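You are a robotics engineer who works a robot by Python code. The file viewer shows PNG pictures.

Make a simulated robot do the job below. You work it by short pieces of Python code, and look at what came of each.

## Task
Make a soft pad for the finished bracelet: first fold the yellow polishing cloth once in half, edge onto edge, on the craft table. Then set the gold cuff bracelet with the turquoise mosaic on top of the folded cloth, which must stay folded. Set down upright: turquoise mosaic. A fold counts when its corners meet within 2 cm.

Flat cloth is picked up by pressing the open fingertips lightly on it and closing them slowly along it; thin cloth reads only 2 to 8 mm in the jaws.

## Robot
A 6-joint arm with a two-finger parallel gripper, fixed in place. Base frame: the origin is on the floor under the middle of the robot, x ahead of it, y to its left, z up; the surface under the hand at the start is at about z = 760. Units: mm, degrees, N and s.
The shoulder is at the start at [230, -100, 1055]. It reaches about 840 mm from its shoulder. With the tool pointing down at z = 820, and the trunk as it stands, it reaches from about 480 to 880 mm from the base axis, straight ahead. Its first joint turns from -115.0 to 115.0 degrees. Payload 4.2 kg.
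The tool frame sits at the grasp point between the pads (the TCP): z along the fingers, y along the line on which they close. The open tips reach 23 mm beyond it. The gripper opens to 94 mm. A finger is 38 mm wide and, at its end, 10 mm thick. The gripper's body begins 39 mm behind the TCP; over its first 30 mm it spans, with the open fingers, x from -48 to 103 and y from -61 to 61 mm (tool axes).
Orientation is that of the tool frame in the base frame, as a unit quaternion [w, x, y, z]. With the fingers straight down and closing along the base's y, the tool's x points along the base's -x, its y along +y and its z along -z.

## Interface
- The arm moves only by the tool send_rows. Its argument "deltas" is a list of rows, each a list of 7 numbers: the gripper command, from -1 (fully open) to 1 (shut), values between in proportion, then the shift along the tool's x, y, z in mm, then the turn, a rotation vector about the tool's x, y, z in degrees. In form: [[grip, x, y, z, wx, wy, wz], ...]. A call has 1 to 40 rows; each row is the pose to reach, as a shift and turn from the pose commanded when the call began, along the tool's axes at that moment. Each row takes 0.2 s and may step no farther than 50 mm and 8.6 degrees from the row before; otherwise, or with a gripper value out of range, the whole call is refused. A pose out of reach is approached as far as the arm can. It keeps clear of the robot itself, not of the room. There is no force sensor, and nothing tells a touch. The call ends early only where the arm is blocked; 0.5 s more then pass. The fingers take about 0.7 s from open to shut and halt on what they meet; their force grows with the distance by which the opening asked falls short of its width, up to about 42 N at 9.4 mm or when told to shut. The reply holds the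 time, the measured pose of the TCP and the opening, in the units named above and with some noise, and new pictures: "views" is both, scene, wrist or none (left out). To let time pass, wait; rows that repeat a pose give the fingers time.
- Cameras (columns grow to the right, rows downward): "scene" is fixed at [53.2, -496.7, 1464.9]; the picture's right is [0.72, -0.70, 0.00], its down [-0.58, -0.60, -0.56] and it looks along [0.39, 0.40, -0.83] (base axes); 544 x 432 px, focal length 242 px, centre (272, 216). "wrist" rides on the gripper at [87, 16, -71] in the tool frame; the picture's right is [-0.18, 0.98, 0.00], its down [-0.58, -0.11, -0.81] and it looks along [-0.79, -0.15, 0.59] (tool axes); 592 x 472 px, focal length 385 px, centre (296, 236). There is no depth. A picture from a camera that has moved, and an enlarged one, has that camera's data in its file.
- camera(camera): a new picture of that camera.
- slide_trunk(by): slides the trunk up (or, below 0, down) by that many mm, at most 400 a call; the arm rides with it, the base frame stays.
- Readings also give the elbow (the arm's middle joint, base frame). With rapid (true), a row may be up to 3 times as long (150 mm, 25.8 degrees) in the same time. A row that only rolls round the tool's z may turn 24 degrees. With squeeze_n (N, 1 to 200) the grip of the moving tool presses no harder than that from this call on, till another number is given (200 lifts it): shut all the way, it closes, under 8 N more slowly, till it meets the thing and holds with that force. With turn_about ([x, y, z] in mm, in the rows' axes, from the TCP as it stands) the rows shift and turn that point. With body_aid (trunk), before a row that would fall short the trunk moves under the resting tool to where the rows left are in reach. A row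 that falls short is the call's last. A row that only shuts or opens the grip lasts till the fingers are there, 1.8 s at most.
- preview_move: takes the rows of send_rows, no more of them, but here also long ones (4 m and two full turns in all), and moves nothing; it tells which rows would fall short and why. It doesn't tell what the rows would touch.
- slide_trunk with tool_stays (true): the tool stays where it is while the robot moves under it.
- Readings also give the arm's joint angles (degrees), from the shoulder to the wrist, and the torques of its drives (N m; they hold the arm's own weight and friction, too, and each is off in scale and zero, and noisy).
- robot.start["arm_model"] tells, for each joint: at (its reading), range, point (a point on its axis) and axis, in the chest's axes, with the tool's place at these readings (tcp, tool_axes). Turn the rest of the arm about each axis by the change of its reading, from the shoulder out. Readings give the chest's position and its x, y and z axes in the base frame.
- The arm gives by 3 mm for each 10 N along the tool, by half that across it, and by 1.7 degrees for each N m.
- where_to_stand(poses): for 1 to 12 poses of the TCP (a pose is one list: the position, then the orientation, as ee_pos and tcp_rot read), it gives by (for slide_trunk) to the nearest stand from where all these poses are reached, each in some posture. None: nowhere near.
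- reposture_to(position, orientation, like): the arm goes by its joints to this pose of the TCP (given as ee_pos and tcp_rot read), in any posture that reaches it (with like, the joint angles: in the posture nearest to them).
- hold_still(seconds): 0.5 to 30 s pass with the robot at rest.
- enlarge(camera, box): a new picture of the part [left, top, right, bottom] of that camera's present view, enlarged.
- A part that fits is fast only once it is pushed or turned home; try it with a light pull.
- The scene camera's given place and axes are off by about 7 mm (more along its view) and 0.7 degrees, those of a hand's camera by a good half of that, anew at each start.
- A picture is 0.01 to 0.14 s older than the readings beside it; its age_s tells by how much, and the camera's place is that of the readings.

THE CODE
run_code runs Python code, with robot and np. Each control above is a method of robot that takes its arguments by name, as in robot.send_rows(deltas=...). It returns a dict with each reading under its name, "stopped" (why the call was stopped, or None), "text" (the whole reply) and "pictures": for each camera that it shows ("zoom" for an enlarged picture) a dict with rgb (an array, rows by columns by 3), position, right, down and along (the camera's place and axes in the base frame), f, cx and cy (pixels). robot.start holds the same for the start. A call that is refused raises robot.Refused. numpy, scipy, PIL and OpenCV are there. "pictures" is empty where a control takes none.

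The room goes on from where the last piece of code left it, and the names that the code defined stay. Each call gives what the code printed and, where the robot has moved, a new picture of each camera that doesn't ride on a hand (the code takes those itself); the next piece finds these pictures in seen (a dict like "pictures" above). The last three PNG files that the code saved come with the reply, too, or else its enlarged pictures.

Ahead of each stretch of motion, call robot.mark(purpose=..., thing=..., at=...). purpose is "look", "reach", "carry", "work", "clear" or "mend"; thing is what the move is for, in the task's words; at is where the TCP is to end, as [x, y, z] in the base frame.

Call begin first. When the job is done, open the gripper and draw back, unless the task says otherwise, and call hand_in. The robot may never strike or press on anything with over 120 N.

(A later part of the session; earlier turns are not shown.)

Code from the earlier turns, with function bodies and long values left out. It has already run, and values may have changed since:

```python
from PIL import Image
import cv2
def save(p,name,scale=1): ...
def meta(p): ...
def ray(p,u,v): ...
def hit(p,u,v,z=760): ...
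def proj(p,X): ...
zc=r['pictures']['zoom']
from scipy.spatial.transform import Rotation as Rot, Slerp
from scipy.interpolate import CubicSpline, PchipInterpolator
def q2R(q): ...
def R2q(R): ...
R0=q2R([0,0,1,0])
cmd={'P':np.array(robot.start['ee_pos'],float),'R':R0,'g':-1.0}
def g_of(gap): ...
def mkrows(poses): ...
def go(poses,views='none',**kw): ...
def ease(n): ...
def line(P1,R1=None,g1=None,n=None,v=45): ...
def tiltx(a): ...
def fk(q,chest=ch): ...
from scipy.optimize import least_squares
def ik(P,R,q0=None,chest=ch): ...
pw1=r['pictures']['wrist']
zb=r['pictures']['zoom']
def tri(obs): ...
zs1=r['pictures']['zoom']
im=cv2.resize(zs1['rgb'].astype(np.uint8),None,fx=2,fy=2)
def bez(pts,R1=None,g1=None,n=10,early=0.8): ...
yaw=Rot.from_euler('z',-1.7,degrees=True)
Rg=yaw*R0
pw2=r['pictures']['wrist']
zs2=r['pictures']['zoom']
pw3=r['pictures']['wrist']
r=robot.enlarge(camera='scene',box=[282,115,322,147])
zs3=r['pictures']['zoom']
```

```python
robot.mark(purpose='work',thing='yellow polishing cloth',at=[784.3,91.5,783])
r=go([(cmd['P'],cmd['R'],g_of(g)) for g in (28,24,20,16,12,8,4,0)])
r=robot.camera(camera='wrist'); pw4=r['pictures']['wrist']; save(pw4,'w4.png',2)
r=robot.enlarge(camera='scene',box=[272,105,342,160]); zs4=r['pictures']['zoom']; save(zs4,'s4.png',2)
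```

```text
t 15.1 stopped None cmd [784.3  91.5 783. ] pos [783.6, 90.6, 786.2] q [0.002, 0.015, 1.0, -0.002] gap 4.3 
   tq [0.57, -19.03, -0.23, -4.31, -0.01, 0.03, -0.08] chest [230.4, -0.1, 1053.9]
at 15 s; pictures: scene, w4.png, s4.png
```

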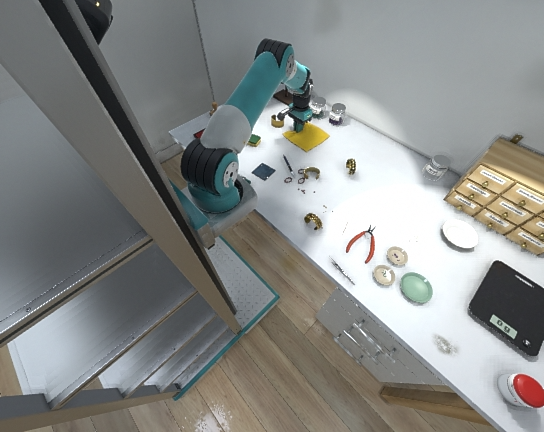

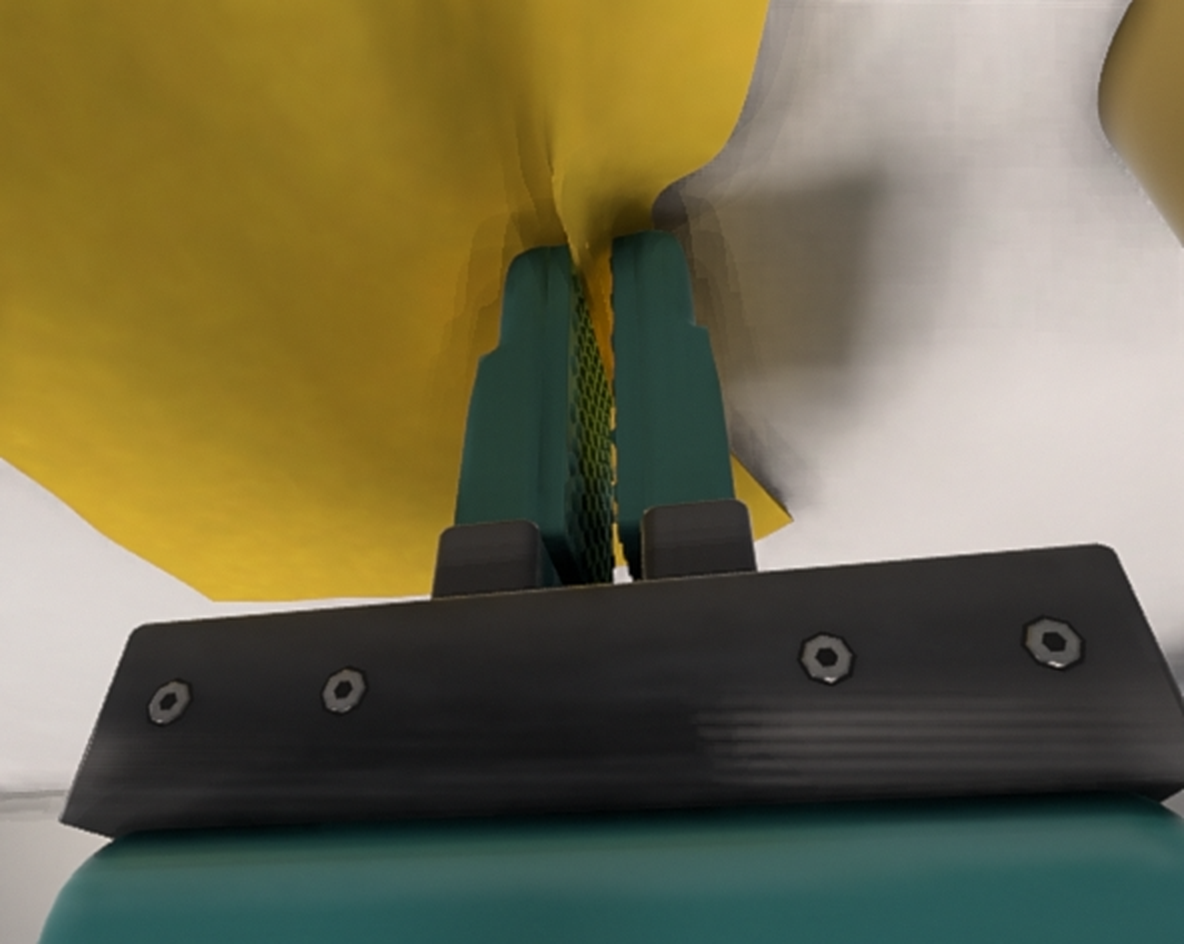

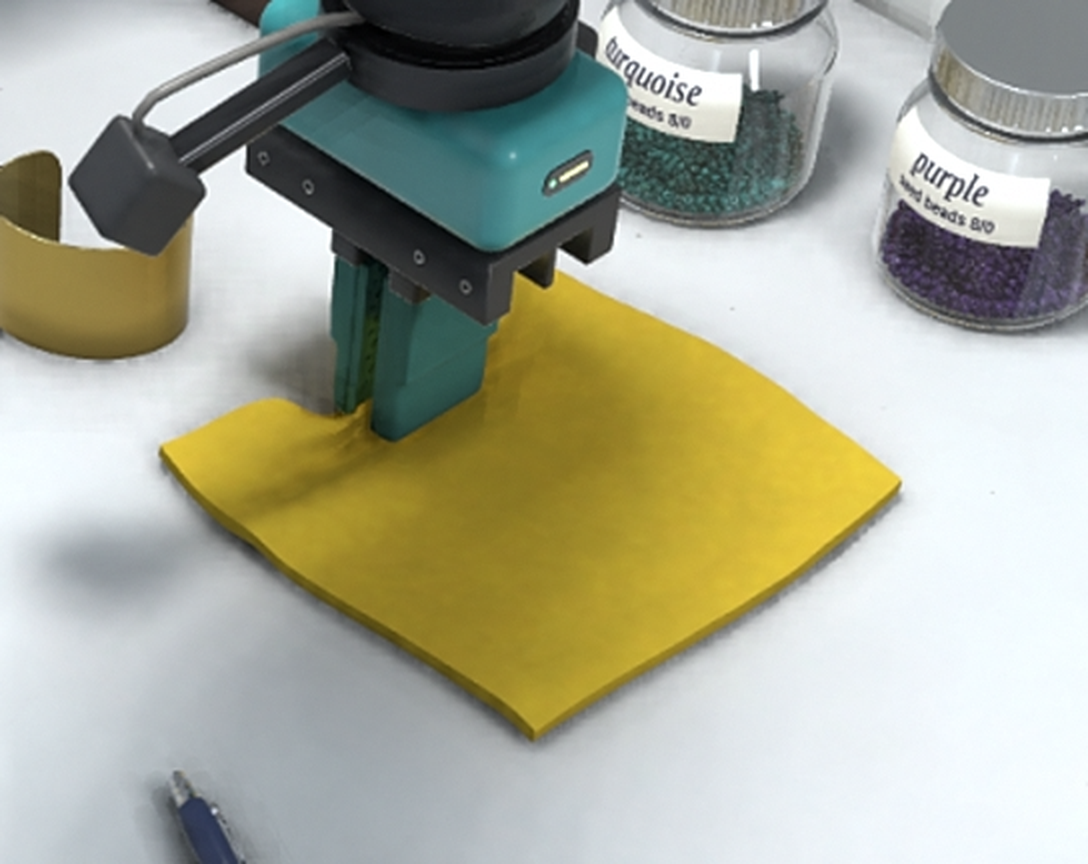

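```python
def tip_pose(y,h,tilt,g=1.0,dx=0):
    R=yaw*tiltx(tilt)
    tip=np.array([784.3+dx+(y-91.5)*0.03,y,760+h])
    return (tip-23*R.apply([0,0,1]),R,g)
def tip_path(keys,n,g=1.0):
    K=np.array(keys,float); s=np.r_[0,np.cumsum(np.linalg.norm(np.diff(K[:,:2],axis=0),axis=1))]; s/=s[-1]
    f=PchipInterpolator(s,K)
    return [tip_pose(*f(t)[:3],g=g,dx=(f(t)[3] if K.shape[1]>3 else 0)) for t in ease(n)]
ps=tip_path([(91.5,0,0),(88,20,2),(76,42,8),(52,58,18)],9)
robot.mark(purpose='work',thing='yellow polishing cloth',at=[float(a) for a in ps[-1][0]])
r=go(ps)
r=robot.camera(camera='wrist'); pw5=r['pictures']['wrist']; save(pw5,'w5.png',2)
r=robot.enlarge(camera='scene',box=[272,105,342,160]); zs5=r['pictures']['zoom']; save(zs5,'s5.png',2)
```

```text
t 17.3 stopped None cmd [782.9  44.9 839.9] pos [784.4, 44.1, 840.6] q [0.002, 0.016, 0.987, 0.158] gap 4.2 
   tq [0.48, -21.43, -0.04, -5.61, -0.8, 0.02, 0.1] chest [230.6, -0.2, 1053.8]
at 17 s; pictures: scene, w5.png, s5.png
```

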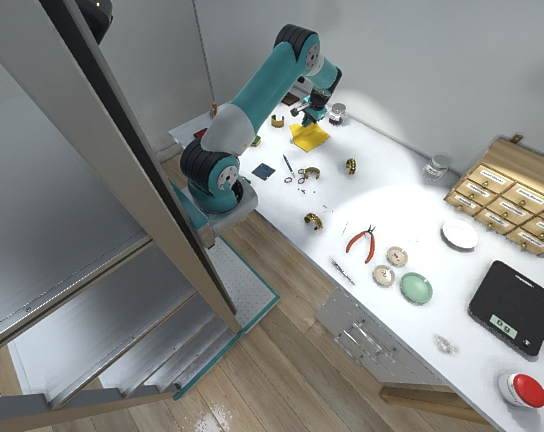

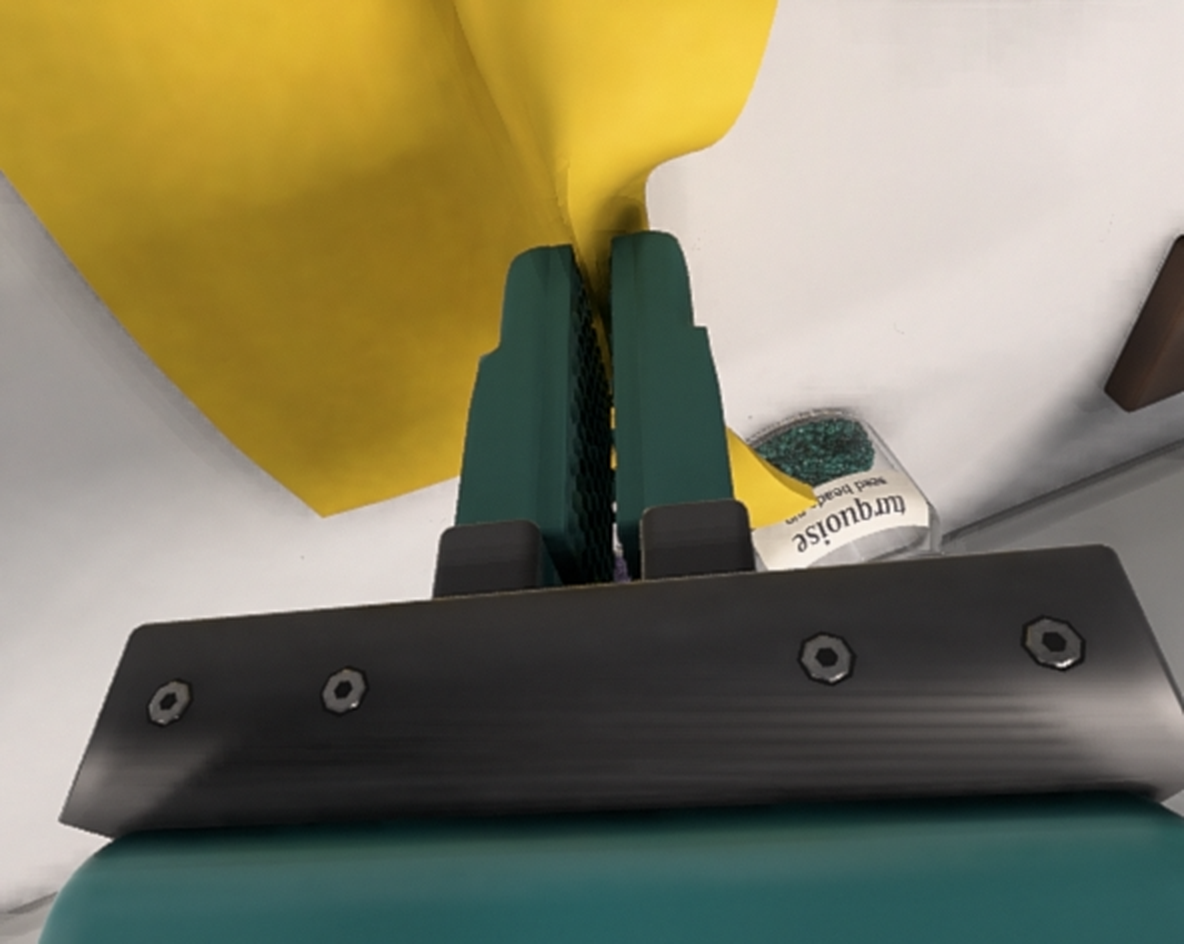

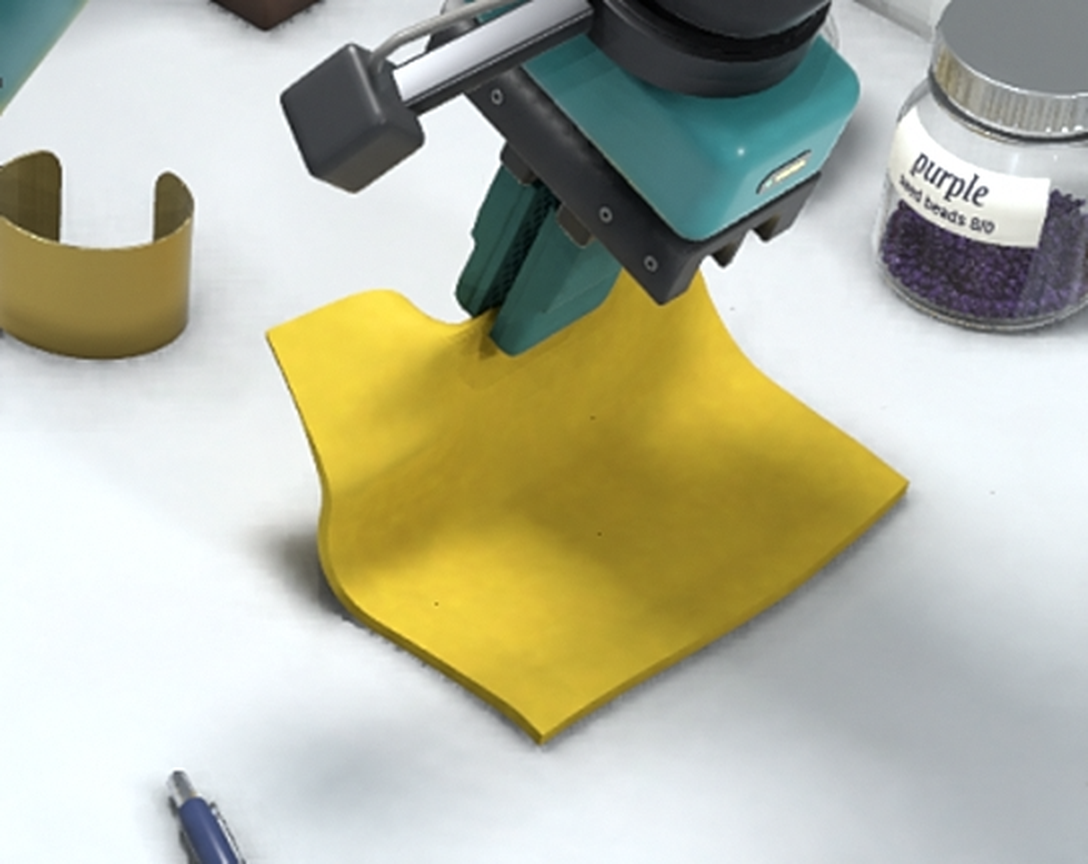

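```python
print('cuff',np.round(hit(zb,268/1.5,374/1.5,760)),np.round(hit(zb,378/1.5,330/1.5,812)))
ps=tip_path([(52,58,18),(32,54,31),(12,38,45)],7)
print(ik(ps[-1][0],ps[-1][1]))
robot.mark(purpose='work',thing='yellow polishing cloth',at=[float(a) for a in ps[-1][0]])
r=go(ps)
r=robot.camera(camera='wrist'); pw6=r['pictures']['wrist']; save(pw6,'w6.png',2)
r=robot.enlarge(camera='scene',box=[272,105,342,160]); zs6=r['pictures']['zoom']; save(zs6,'s6.png',2)
```

```text
cuff [ 759. -200.  760.] [ 737. -231.  812.]
(array([  9.6,  70.9,   0. ,  70.4, -54.9,  31.1,  25.3]), np.float64(0.0))
t 19.0 stopped None cmd [781.4  -4.3 814.3] pos [781.7, -5.9, 813.3] q [0.005, 0.014, 0.923, 0.384] gap 4.1 
   tq [0.06, -22.4, -0.07, -4.93, -1.54, -0.41, 0.02] chest [230.7, -0.2, 1053.8]
at 19 s; pictures: scene, w6.png, s6.png
```

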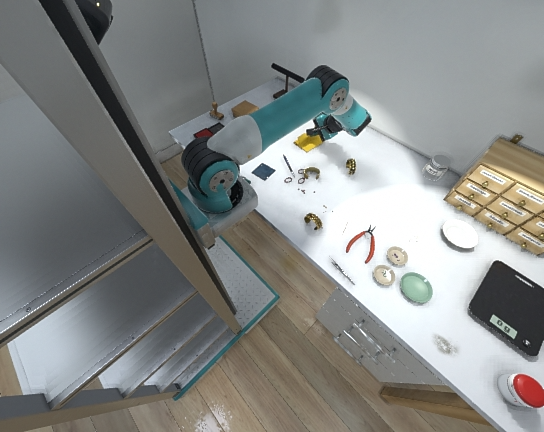

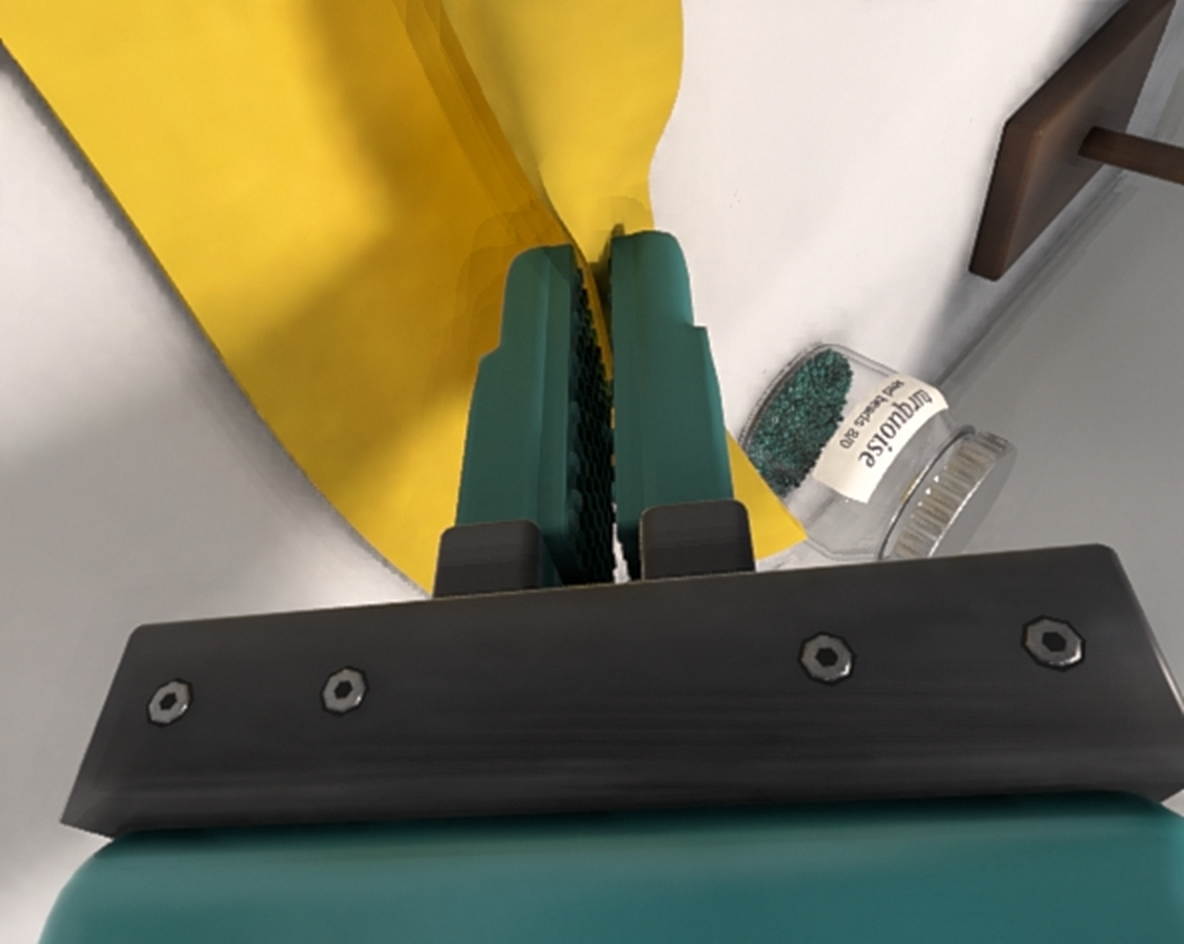

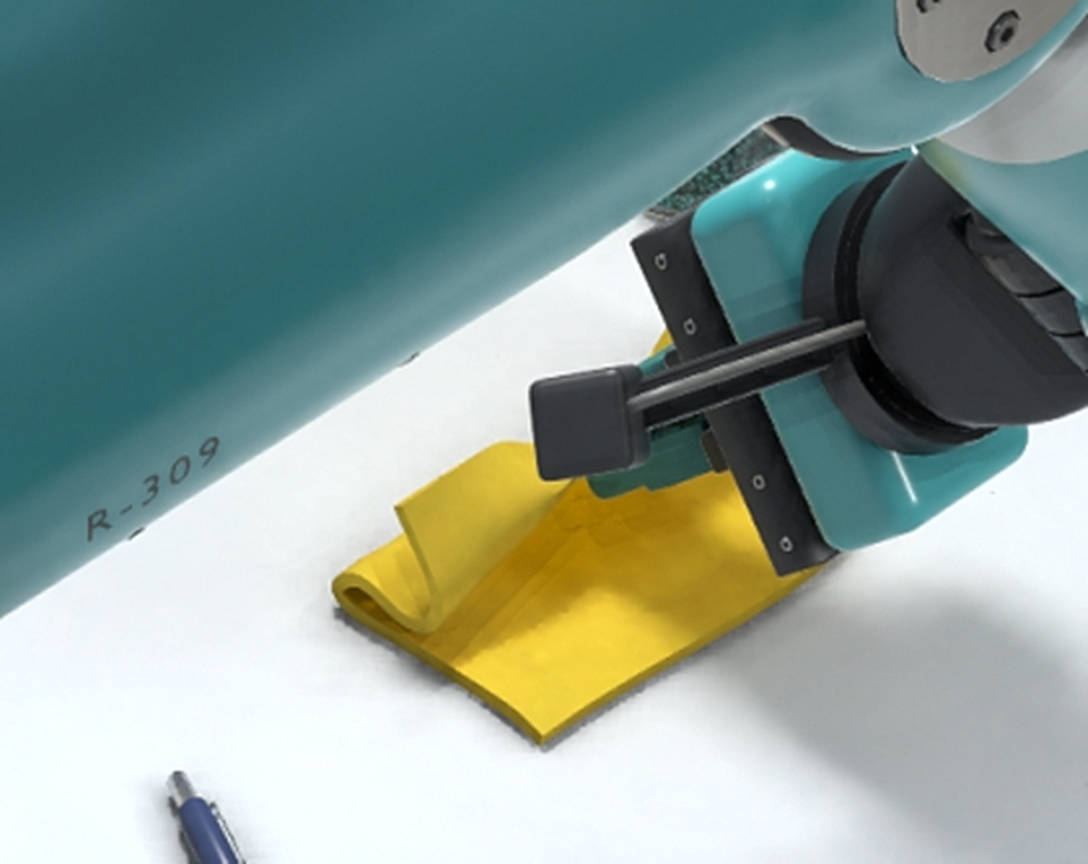

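```python
r=robot.enlarge(camera='scene',box=[290,128,320,155]); zs6b=r['pictures']['zoom']; save(zs6b,'s6b.png',2); print(zs6b['rgb'].shape)
SO=np.array([-6.8,-3.2,0])  # scene-camera offset found from the fingertips
def hitx(p,u,v,x):
    d=ray(p,u,v); t=(x-p['position'][0])/d[0]; return p['position']+t*d
print('NR',np.round(hit(zs6,541/2,737/2,763.5)+SO,1))
for nm,uv in [('crest',(333,592)),('bottom',(345,608)),('looptop',(350,575)),('low',(420,630)),('turn',(438,605)),('mid',(420,555)),('corner',(397,508))]:
    print(nm,np.round(hitx(zs6,uv[0]/2,uv[1]/2,713)+SO,1),np.round(hitx(zs6,uv[0]/2,uv[1]/2,719)+SO,1))
WO=np.array([-2.5,-4.5,0])
for w in [(5,50),(130,235),(250,400),(400,570)]: print(np.round(hit(pw6,w[0]/2,w[1]/2,763.5),1))
print('far corner ray',[np.round(hitx(pw6,806/2,539/2,x),1) for x in (850,858)])
```

```text
(432, 544, 3)
NR [705.  -31.9 763.5]
crest [706.2  47.1 765.2] [712.2  52.1 758.8]
bottom [706.2  42.2 762.5] [712.2  47.1 756.1]
looptop [706.2  41.5 774.3] [712.2  46.4 768. ]
low [706.2  14.8 771.2] [712.2  19.5 764.9]
turn [706.2   9.6 782.9] [712.2  14.3 776.7]
mid [706.2  17.8 794.9] [712.2  22.5 788.8]
corner [706.2  27.4 804.9] [712.2  32.2 798.9]
[723.4 -29.8 763.5]
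[746.7 -32.4 763.5]
[778.8 -34.9 763.5]
[840.1 -35.  763.5]
far corner ray [array([850. ,  31.5, 826.5]), array([858. ,  35.2, 824. ])]
at 19 s; pictures: s6b.png
```

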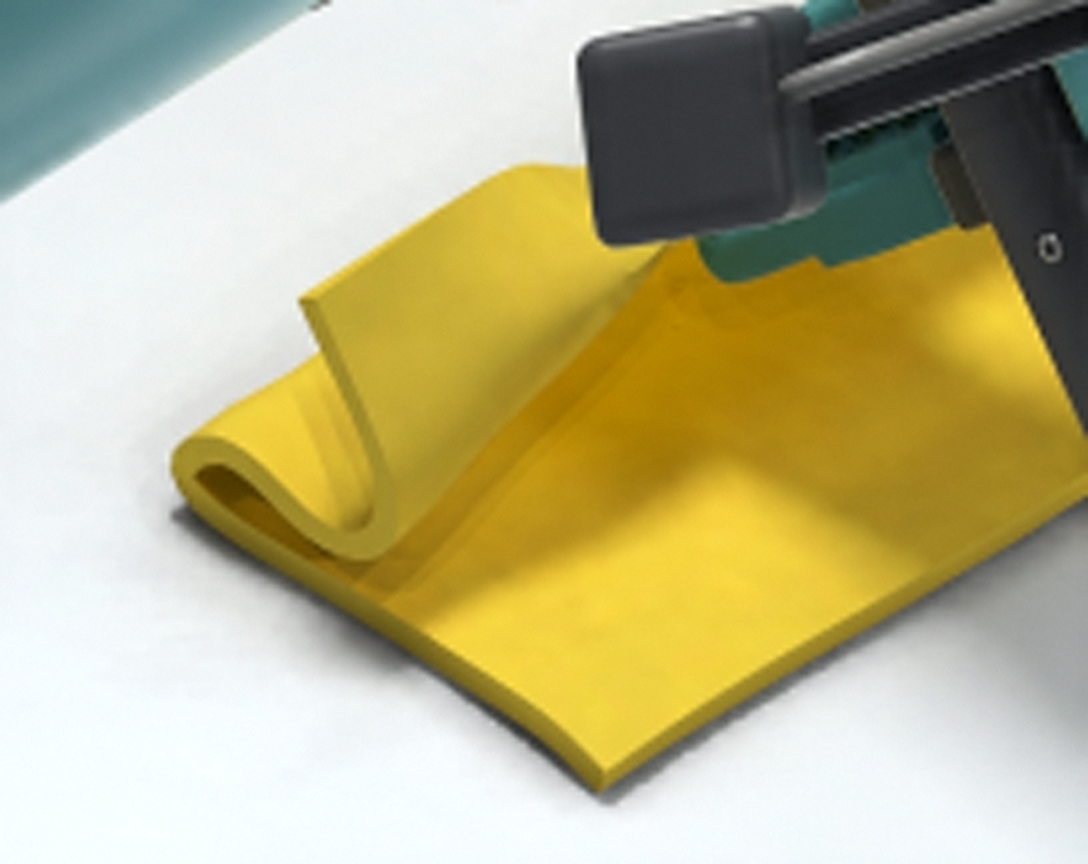

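```python
ps=tip_path([(12,38,45),(5,28,48),(1,19,50)],5)
robot.mark(purpose='work',thing='yellow polishing cloth',at=[float(a) for a in ps[-1][0]])
r=go(ps)
r=robot.camera(camera='wrist'); pw7=r['pictures']['wrist']; save(pw7,'w7.png',2)
r=robot.enlarge(camera='scene',box=[287,120,337,160]); zs7=r['pictures']['zoom']; save(zs7,'s7.png',2)
```

```text
t 20.7 stopped None cmd [781.1 -16.6 793.8] pos [781.2, -17.2, 794.5] q [0.004, 0.013, 0.907, 0.421] gap 4.1 
   tq [0.24, -21.63, 0.08, -4.46, -1.47, -0.34, 0.07] chest [230.6, -0.2, 1053.8]
at 21 s; pictures: scene, w7.png, s7.png
```

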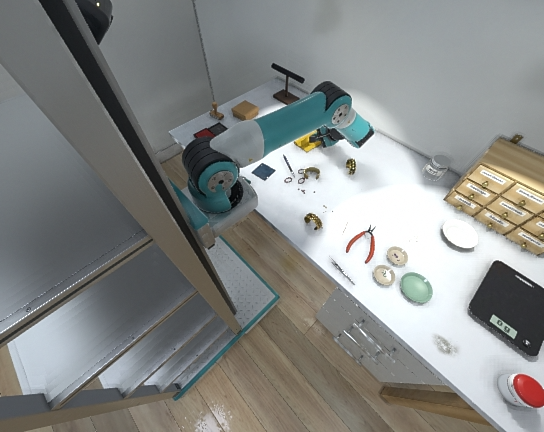

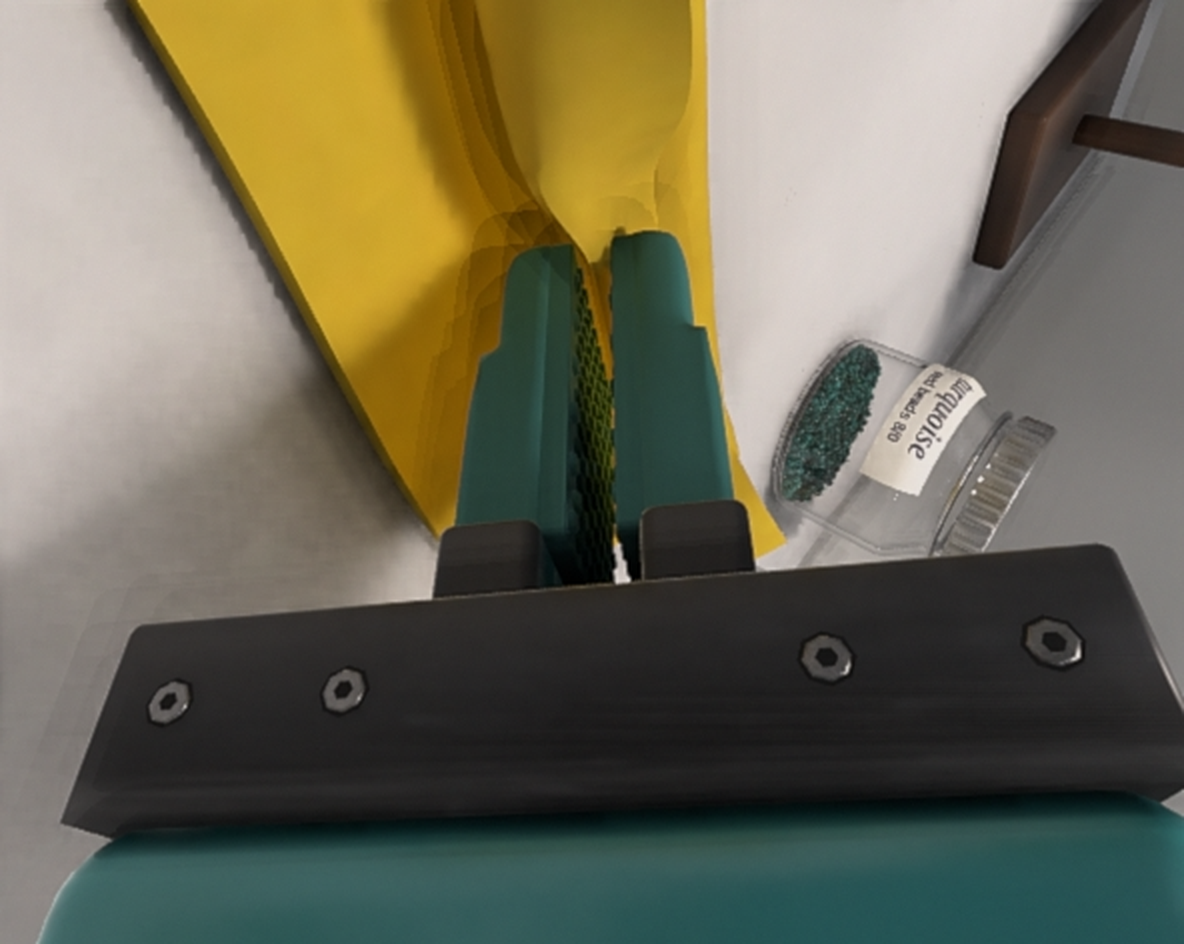

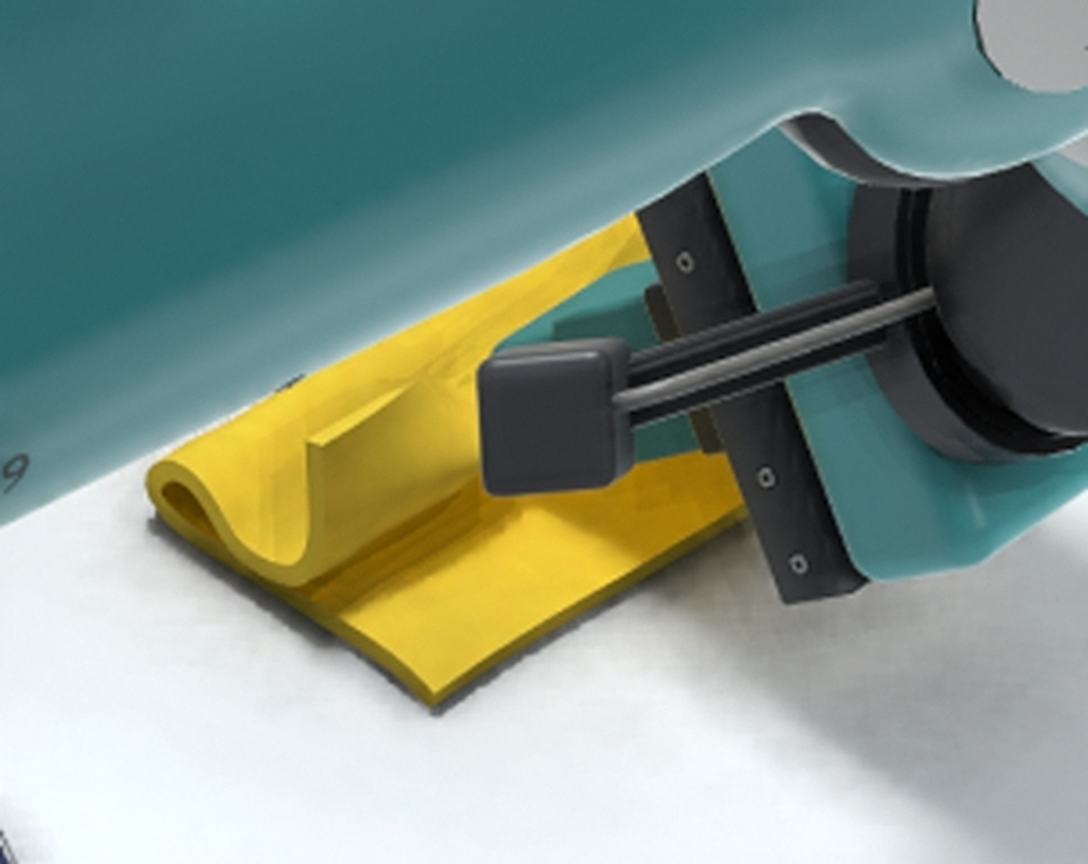

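```python
print('NR',np.round(hit(zs7,433/2,697/2,763.5)+SO,1))
pts=[(433,703),(300,612),(200,545),(165,512),(155,485),(172,468),(205,495),(235,545),(262,570),(292,575),(314,545),(318,490),(317,443)]
for X in (711.5,715):
    Q=np.array([hitx(zs7,u/2,v/2,X)+SO for u,v in pts]); print(np.round(Q[:,1:],1).tolist()); print(np.round(np.cumsum(np.linalg.norm(np.diff(Q,axis=0),axis=1)),1))
for w in [(135,5),(260,215),(350,385),(440,535)]: print(np.round(hit(pw7,w[0]/2,w[1]/2,763.5),1))
for w in [(706,5),(710,240),(722,390)]: print('crest',np.round(hit(pw7,w[0]/2,w[1]/2,771),1))
print('far corner ray',[np.round(hitx(pw7,785/2,543/2,x),1) for x in (850,858)])
```

```text
NR [704.5 -32.6 763.5]
[[-32.7, 761.9], [2.6, 762.8], [29.7, 763.2], [39.6, 765.6], [42.8, 770.4], [38.9, 776.9], [29.8, 775.6], [20.8, 768.5], [13.3, 766.8], [5.7, 770.2], [1.3, 780.3], [2.0, 793.2], [3.6, 803.5]]
[ 35.3  62.4  72.6  78.4  86.   95.2 106.6 114.3 122.6 133.7 146.7 157. ]
[[-30.2, 758.1], [5.3, 759.1], [32.5, 759.5], [42.5, 761.9], [45.7, 766.7], [41.7, 773.3], [32.6, 771.9], [23.6, 764.8], [16.1, 763.1], [8.4, 766.5], [3.9, 776.7], [4.6, 789.7], [6.3, 800.0]]
[ 35.5  62.8  73.   78.8  86.5  95.7 107.2 114.9 123.3 134.4 147.4 157.9]
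[719.4 -29.7 763.5]
[742.9 -30.8 763.5]
[771.3 -33.7 763.5]
[812.7 -36.  763.5]
crest [756.1  49.2 771. ]
crest [800.2  44.1 771. ]
crest [846.9  42.9 771. ]
far corner ray [array([850. ,  15.1, 806.7]), array([858. ,  18.8, 804.3])]
at 21 s; pictures: none, as the robot has not moved
```

```python
P=cmd['P'].copy(); R=cmd['R']; zt=R.apply([0,0,1])
ps=[(P,R,g_of(14))]
for s,g,up in [(3,18,0),(10,21,0),(20,24,0),(33,27,2),(46,30,6),(56,33,12),(60,36,16)]:
    ps.append((P-zt*s+np.array([0,0,up]),R,g_of(g)))
robot.mark(purpose='clear',thing='yellow polishing cloth',at=[float(a) for a in ps[-1][0]])
r=go(ps)
r=robot.camera(camera='wrist'); pw8=r['pictures']['wrist']; save(pw8,'w8.png',2)
r=robot.enlarge(camera='scene',box=[287,120,337,160]); zs8=r['pictures']['zoom']; save(zs8,'s8.png',2)
```

```text
t 27.5 stopped None cmd [779.7 -62.6 848.4] pos [778.9, -64.8, 848.0] q [0.006, 0.014, 0.907, 0.421] gap 35.4 
   tq [0.57, -22.33, -0.21, -5.0, -1.44, -0.3, -0.02] chest [230.6, -0.2, 1053.8]
at 27 s; pictures: scene, w8.png, s8.png
```

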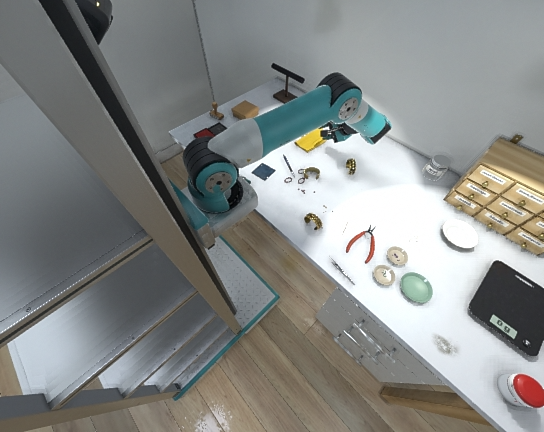

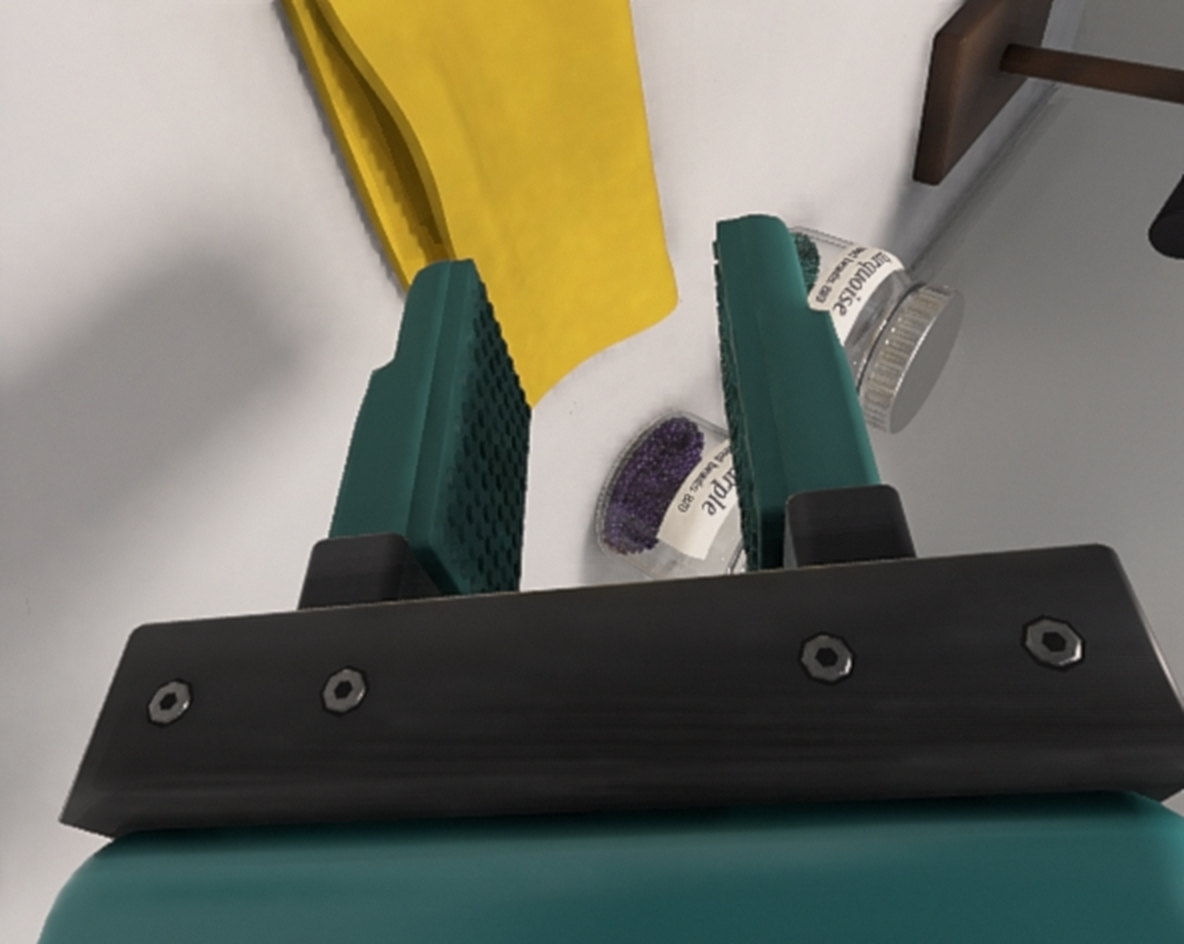

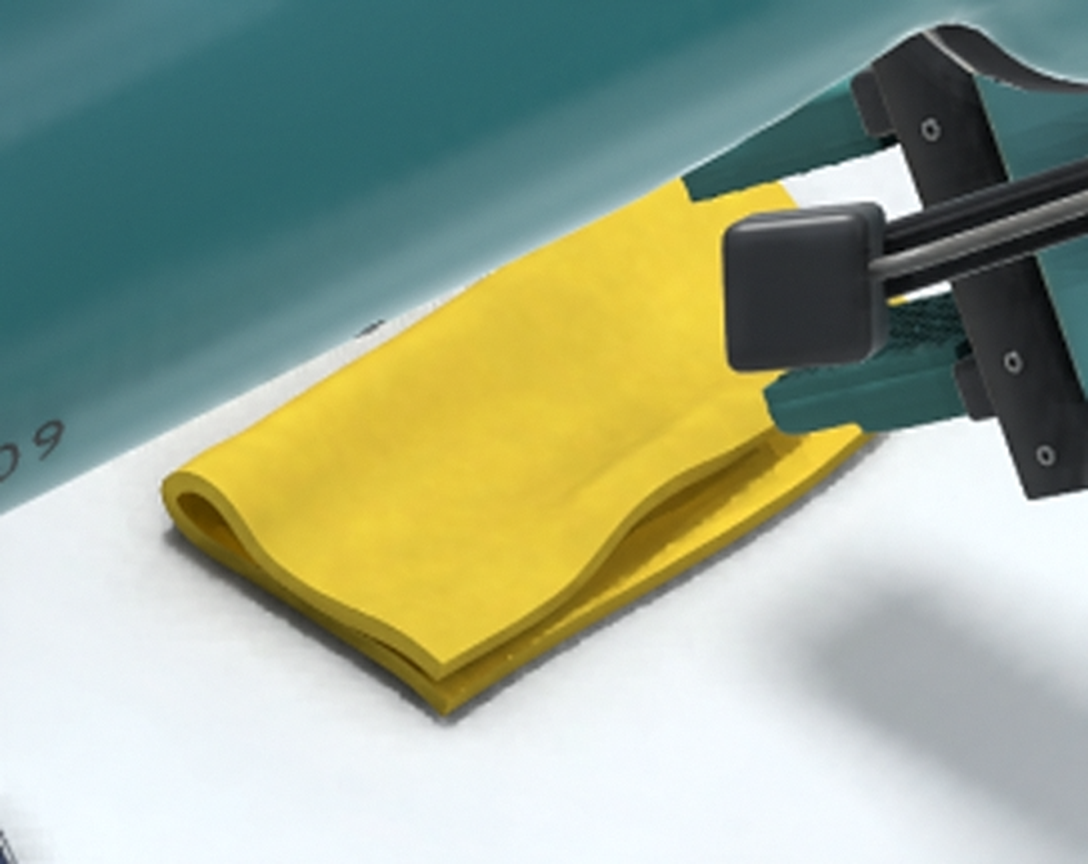

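```python
r=robot.enlarge(camera='scene',box=[336,154,366,178]); zb2=r['pictures']['zoom']; save(zb2,'zb2.png',2); print(meta(zb2))
print('NR bottom',np.round(hit(zs8,446/2,706/2,763.5)+SO,1),'top',np.round(hit(zs8,442/2,664/2,769)+SO,1))
```

```text
{'position': array([  53.2, -496.7, 1464.9]), 'right': array([ 0.7184, -0.6956,  0.    ]), 'down': array([-0.5784, -0.5974, -0.5555]), 'along': array([ 0.3864,  0.3991, -0.8315]), 'f': 3865.7, 'cx': -992.0, 'cy': 1016.0, 'age_s': 0.088}
NR bottom [704.3 -36.1 763.5] top [707.7 -31.3 769. ]
at 27 s; pictures: zb2.png
```

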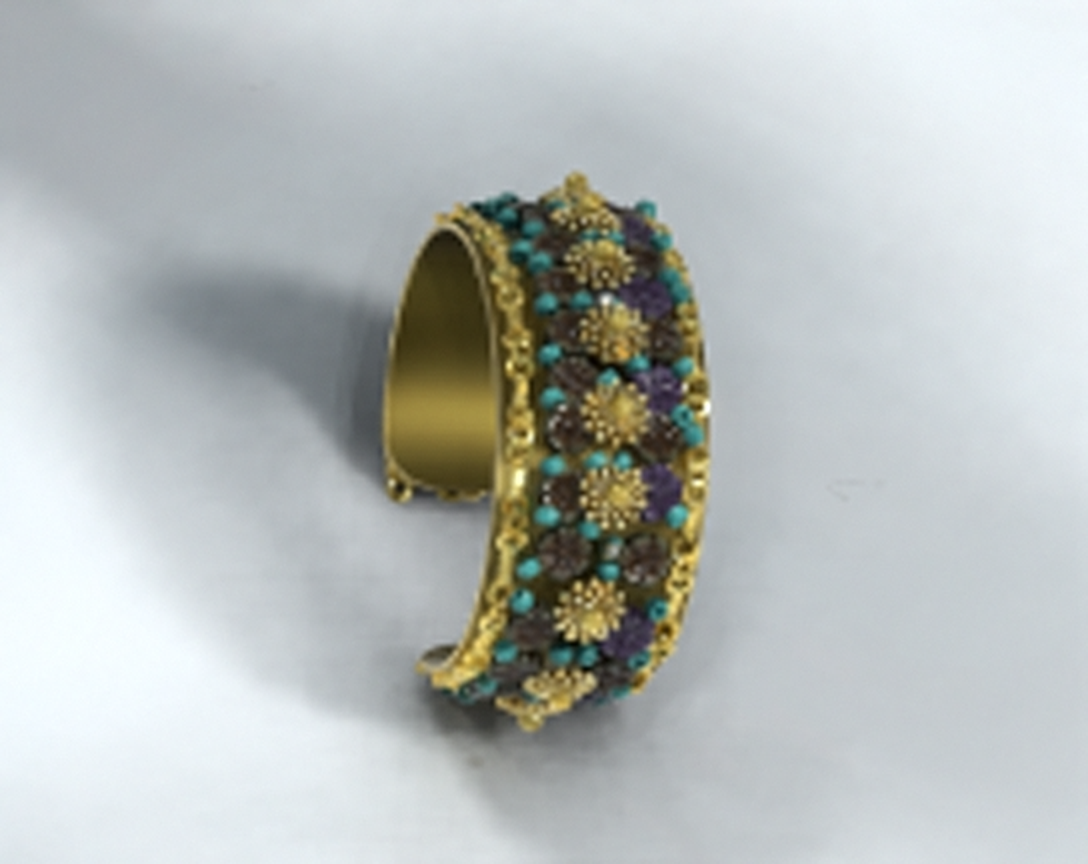

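```python
e1=hit(zb2,395/2,488/2,760.5); e2=hit(zb2,425/2,655/2,760.5); print(e1,e2,np.linalg.norm(e1-e2),np.degrees(np.arctan2(*(e1-e2)[1::-1])))
L=np.array([(388,470),(386,420),(392,330),(410,260),(440,222),(470,245),(492,310),(500,400),(497,490),(488,570),(465,640),(440,678),(420,668)])/2
Rr=np.array([(668,245),(695,310),(711,400),(708,490),(695,570),(672,645),(645,685)])/2
def rim(x,side,th):
    cx,cy,yawd,a,b,cz,w=x
    u=np.array([np.cos(np.radians(yawd)),np.sin(np.radians(yawd)),0]); n=np.array([-u[1],u[0],0])
    return np.array([cx,cy,cz])+np.outer(a*np.sin(th),u)+np.outer(b*np.cos(th),[0,0,1])+side*w/2*n
def projs(p,X):
    d=X-p['position']; zz=d@p['along']; return np.c_[p['cx']+p['f']*(d@p['right'])/zz,p['cy']+p['f']*(d@p['down'])/zz]
th=np.linspace(-np.pi,np.pi,3000)
def res(x):
    out=[]
    for pts_,s in ((L,1),(Rr,-1)):
        uv=projs(zb2,rim(x,s,th)); out+=list(np.min(np.linalg.norm(uv[None]-pts_[:,None],axis=2),axis=1))
    X=rim(x,1,th)
    for e in (e1,e2): out.append(2*np.min(np.linalg.norm(X-e,axis=1)))
    return out
s=least_squares(res,[755,-222,35,31,25,780,26],diff_step=1e-4); print(np.round(s.x,1),s.cost)
cuff=s.x.copy(); print('centre corrected',cuff[:2]+SO[:2]*0.8)
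```

```text
[ 759.94789501 -199.16416646  760.5       ] [ 739.03895964 -219.04087145  760.5       ] 28.849037762556183 43.55022942307867
[ 757.8 -216.6   42.8   31.4   23.1  780.6   24.7] 22.23517288671848
centre corrected [ 752.31276897 -219.11147073]
at 27 s; pictures: none, as the robot has not moved
```

```python
Rc=Rot.from_euler('z',43,degrees=True)*R0
ps=bez([[772,-130,895],[752.3,-219,890],[752.3,-219,850]],Rc,g_of(56),n=14,early=1.0)
print(robot.preview_move(deltas=mkrows(ps))['text'])
robot.mark(purpose='reach',thing='gold cuff bracelet with the turquoise mosaic',at=[752.3,-219,850])
r=go(ps)
r=robot.camera(camera='wrist'); pw9=r['pictures']['wrist']; save(pw9,'w9.png',2)
r=robot.enlarge(camera='scene',box=[287,120,337,160]); zs9=r['pictures']['zoom']; save(zs9,'s9.png',2)
r=robot.enlarge(camera='scene',box=[326,140,376,180]); zb9=r['pictures']['zoom']; save(zb9,'sb9.png',2)
```

```text
every row is in reach
t 30.7 stopped None cmd [ 752.3 -219.   850. ] pos [752.8, -220.9, 850.6] q [-0.001, -0.366, 0.931, -0.001] gap 55.7 
   tq [0.26, -20.51, -0.02, -5.42, 0.06, -0.02, 0.0] chest [230.6, -0.2, 1053.8]
at 31 s; pictures: scene, w9.png, s9.png, sb9.png
```

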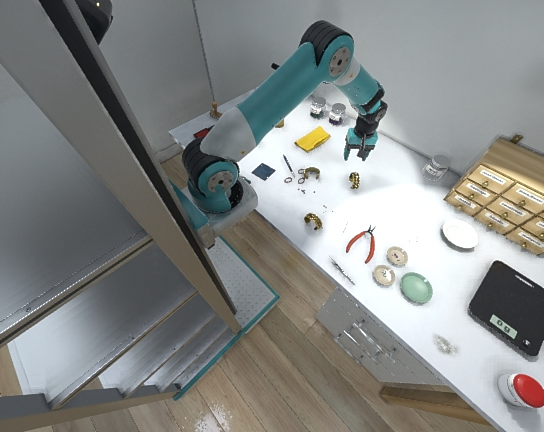

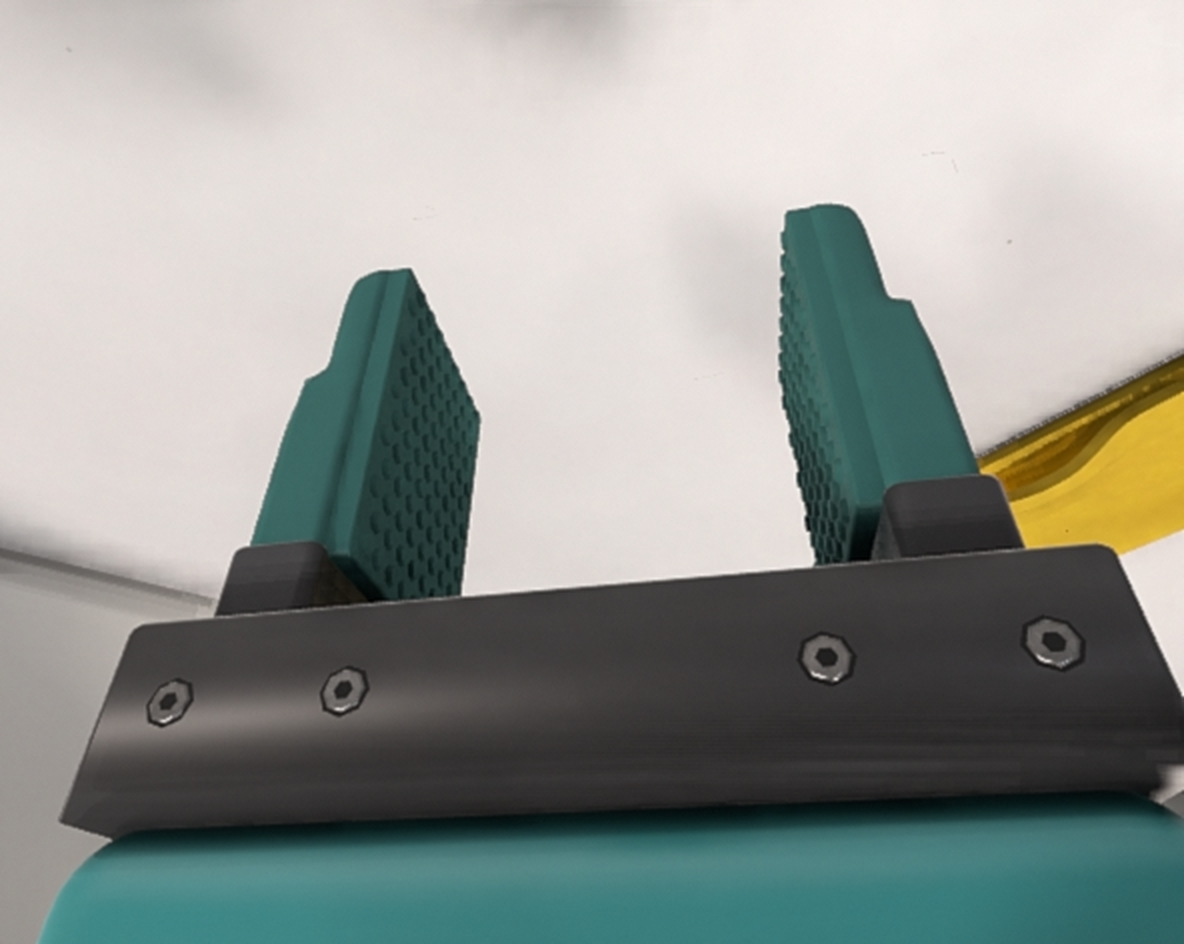

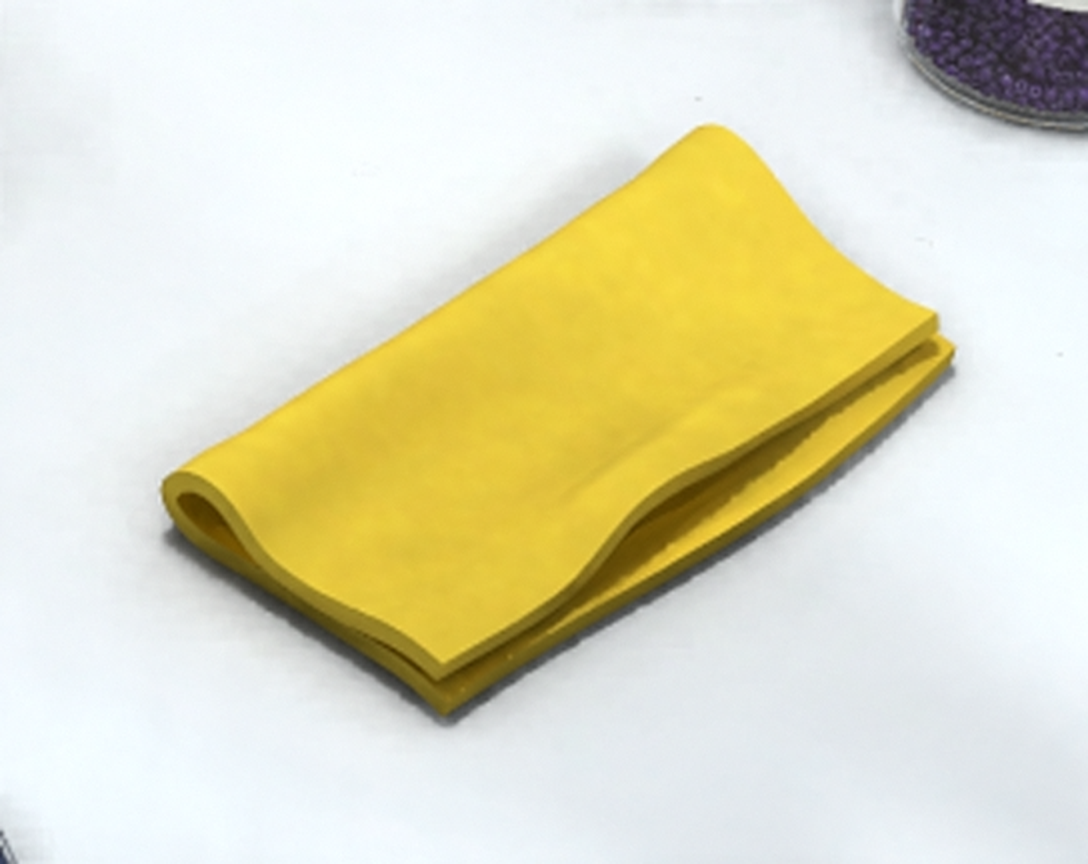

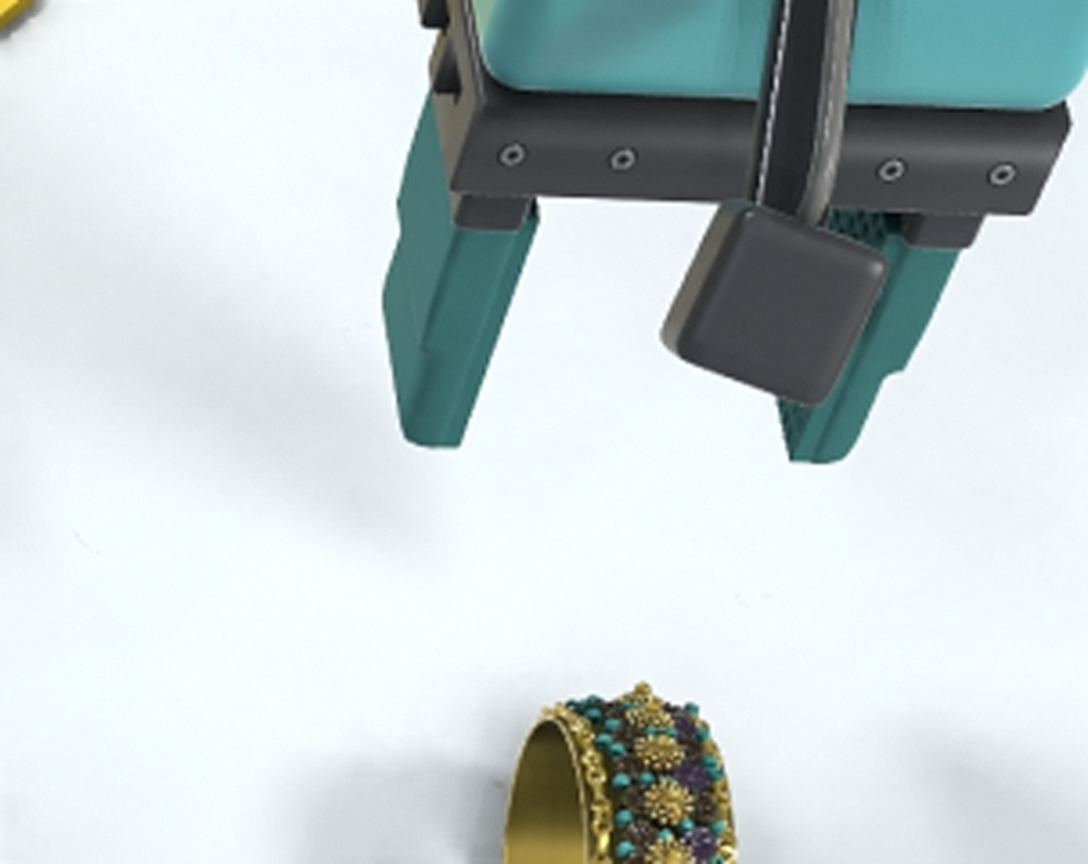

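```python
r=robot.enlarge(camera='scene',box=[339,168,369,192]); zb3=r['pictures']['zoom']; save(zb3,'zb3.png',2); print(meta(zb3))
# lowest points of the hand along the last path
pts_t=np.array([[sx,sy,23] for sx in(-19,19) for sy in(-40,40)]+[[sx,sy,-39] for sx in(-48,48) for sy in(-61,61)]+[[sx,sy,-50] for sx in(70,103) for sy in(0,35)])
for P,R,g in ps:
    W=P+R.apply(pts_t); print(np.round(W[np.argmin(W[:,2])]),end=' ')
r=robot.camera(camera='scene'); sc=r['pictures']['scene']
a=robot.start['pictures']['scene']['rgb'].astype(np.uint8); b=sc['rgb'].astype(np.uint8)
Image.fromarray(np.vstack([a[60:330,200:544],b[60:330,200:544]])).resize((344*2,540*2),Image.LANCZOS).save('cmp.png')
r=robot.enlarge(camera='scene',box=[270,140,430,270]); save(r['pictures']['zoom'],'z1b.png',1.5)
```

```text
{'position': array([  53.2, -496.7, 1464.9]), 'right': array([ 0.7184, -0.6956,  0.    ]), 'down': array([-0.5784, -0.5974, -0.5555]), 'along': array([ 0.3864,  0.3991, -0.8315]), 'f': 3865.7, 'cx': -1040.0, 'cy': 792.0, 'age_s': 0.091}
[761. -73. 804.] [761. -80. 808.] [761. -92. 814.] [ 761. -109.  821.] [ 761. -129.  828.] [ 761. -152.  835.] [ 762. -176.  841.] [ 762. -199.  845.] [ 762. -221.  847.] [ 763. -239.  845.] [ 763. -252.  840.] [ 764. -259.  834.] [ 765. -261.  829.] [ 793. -235.  827.]
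at 31 s; pictures: zb3.png, cmp.png, z1b.png
```

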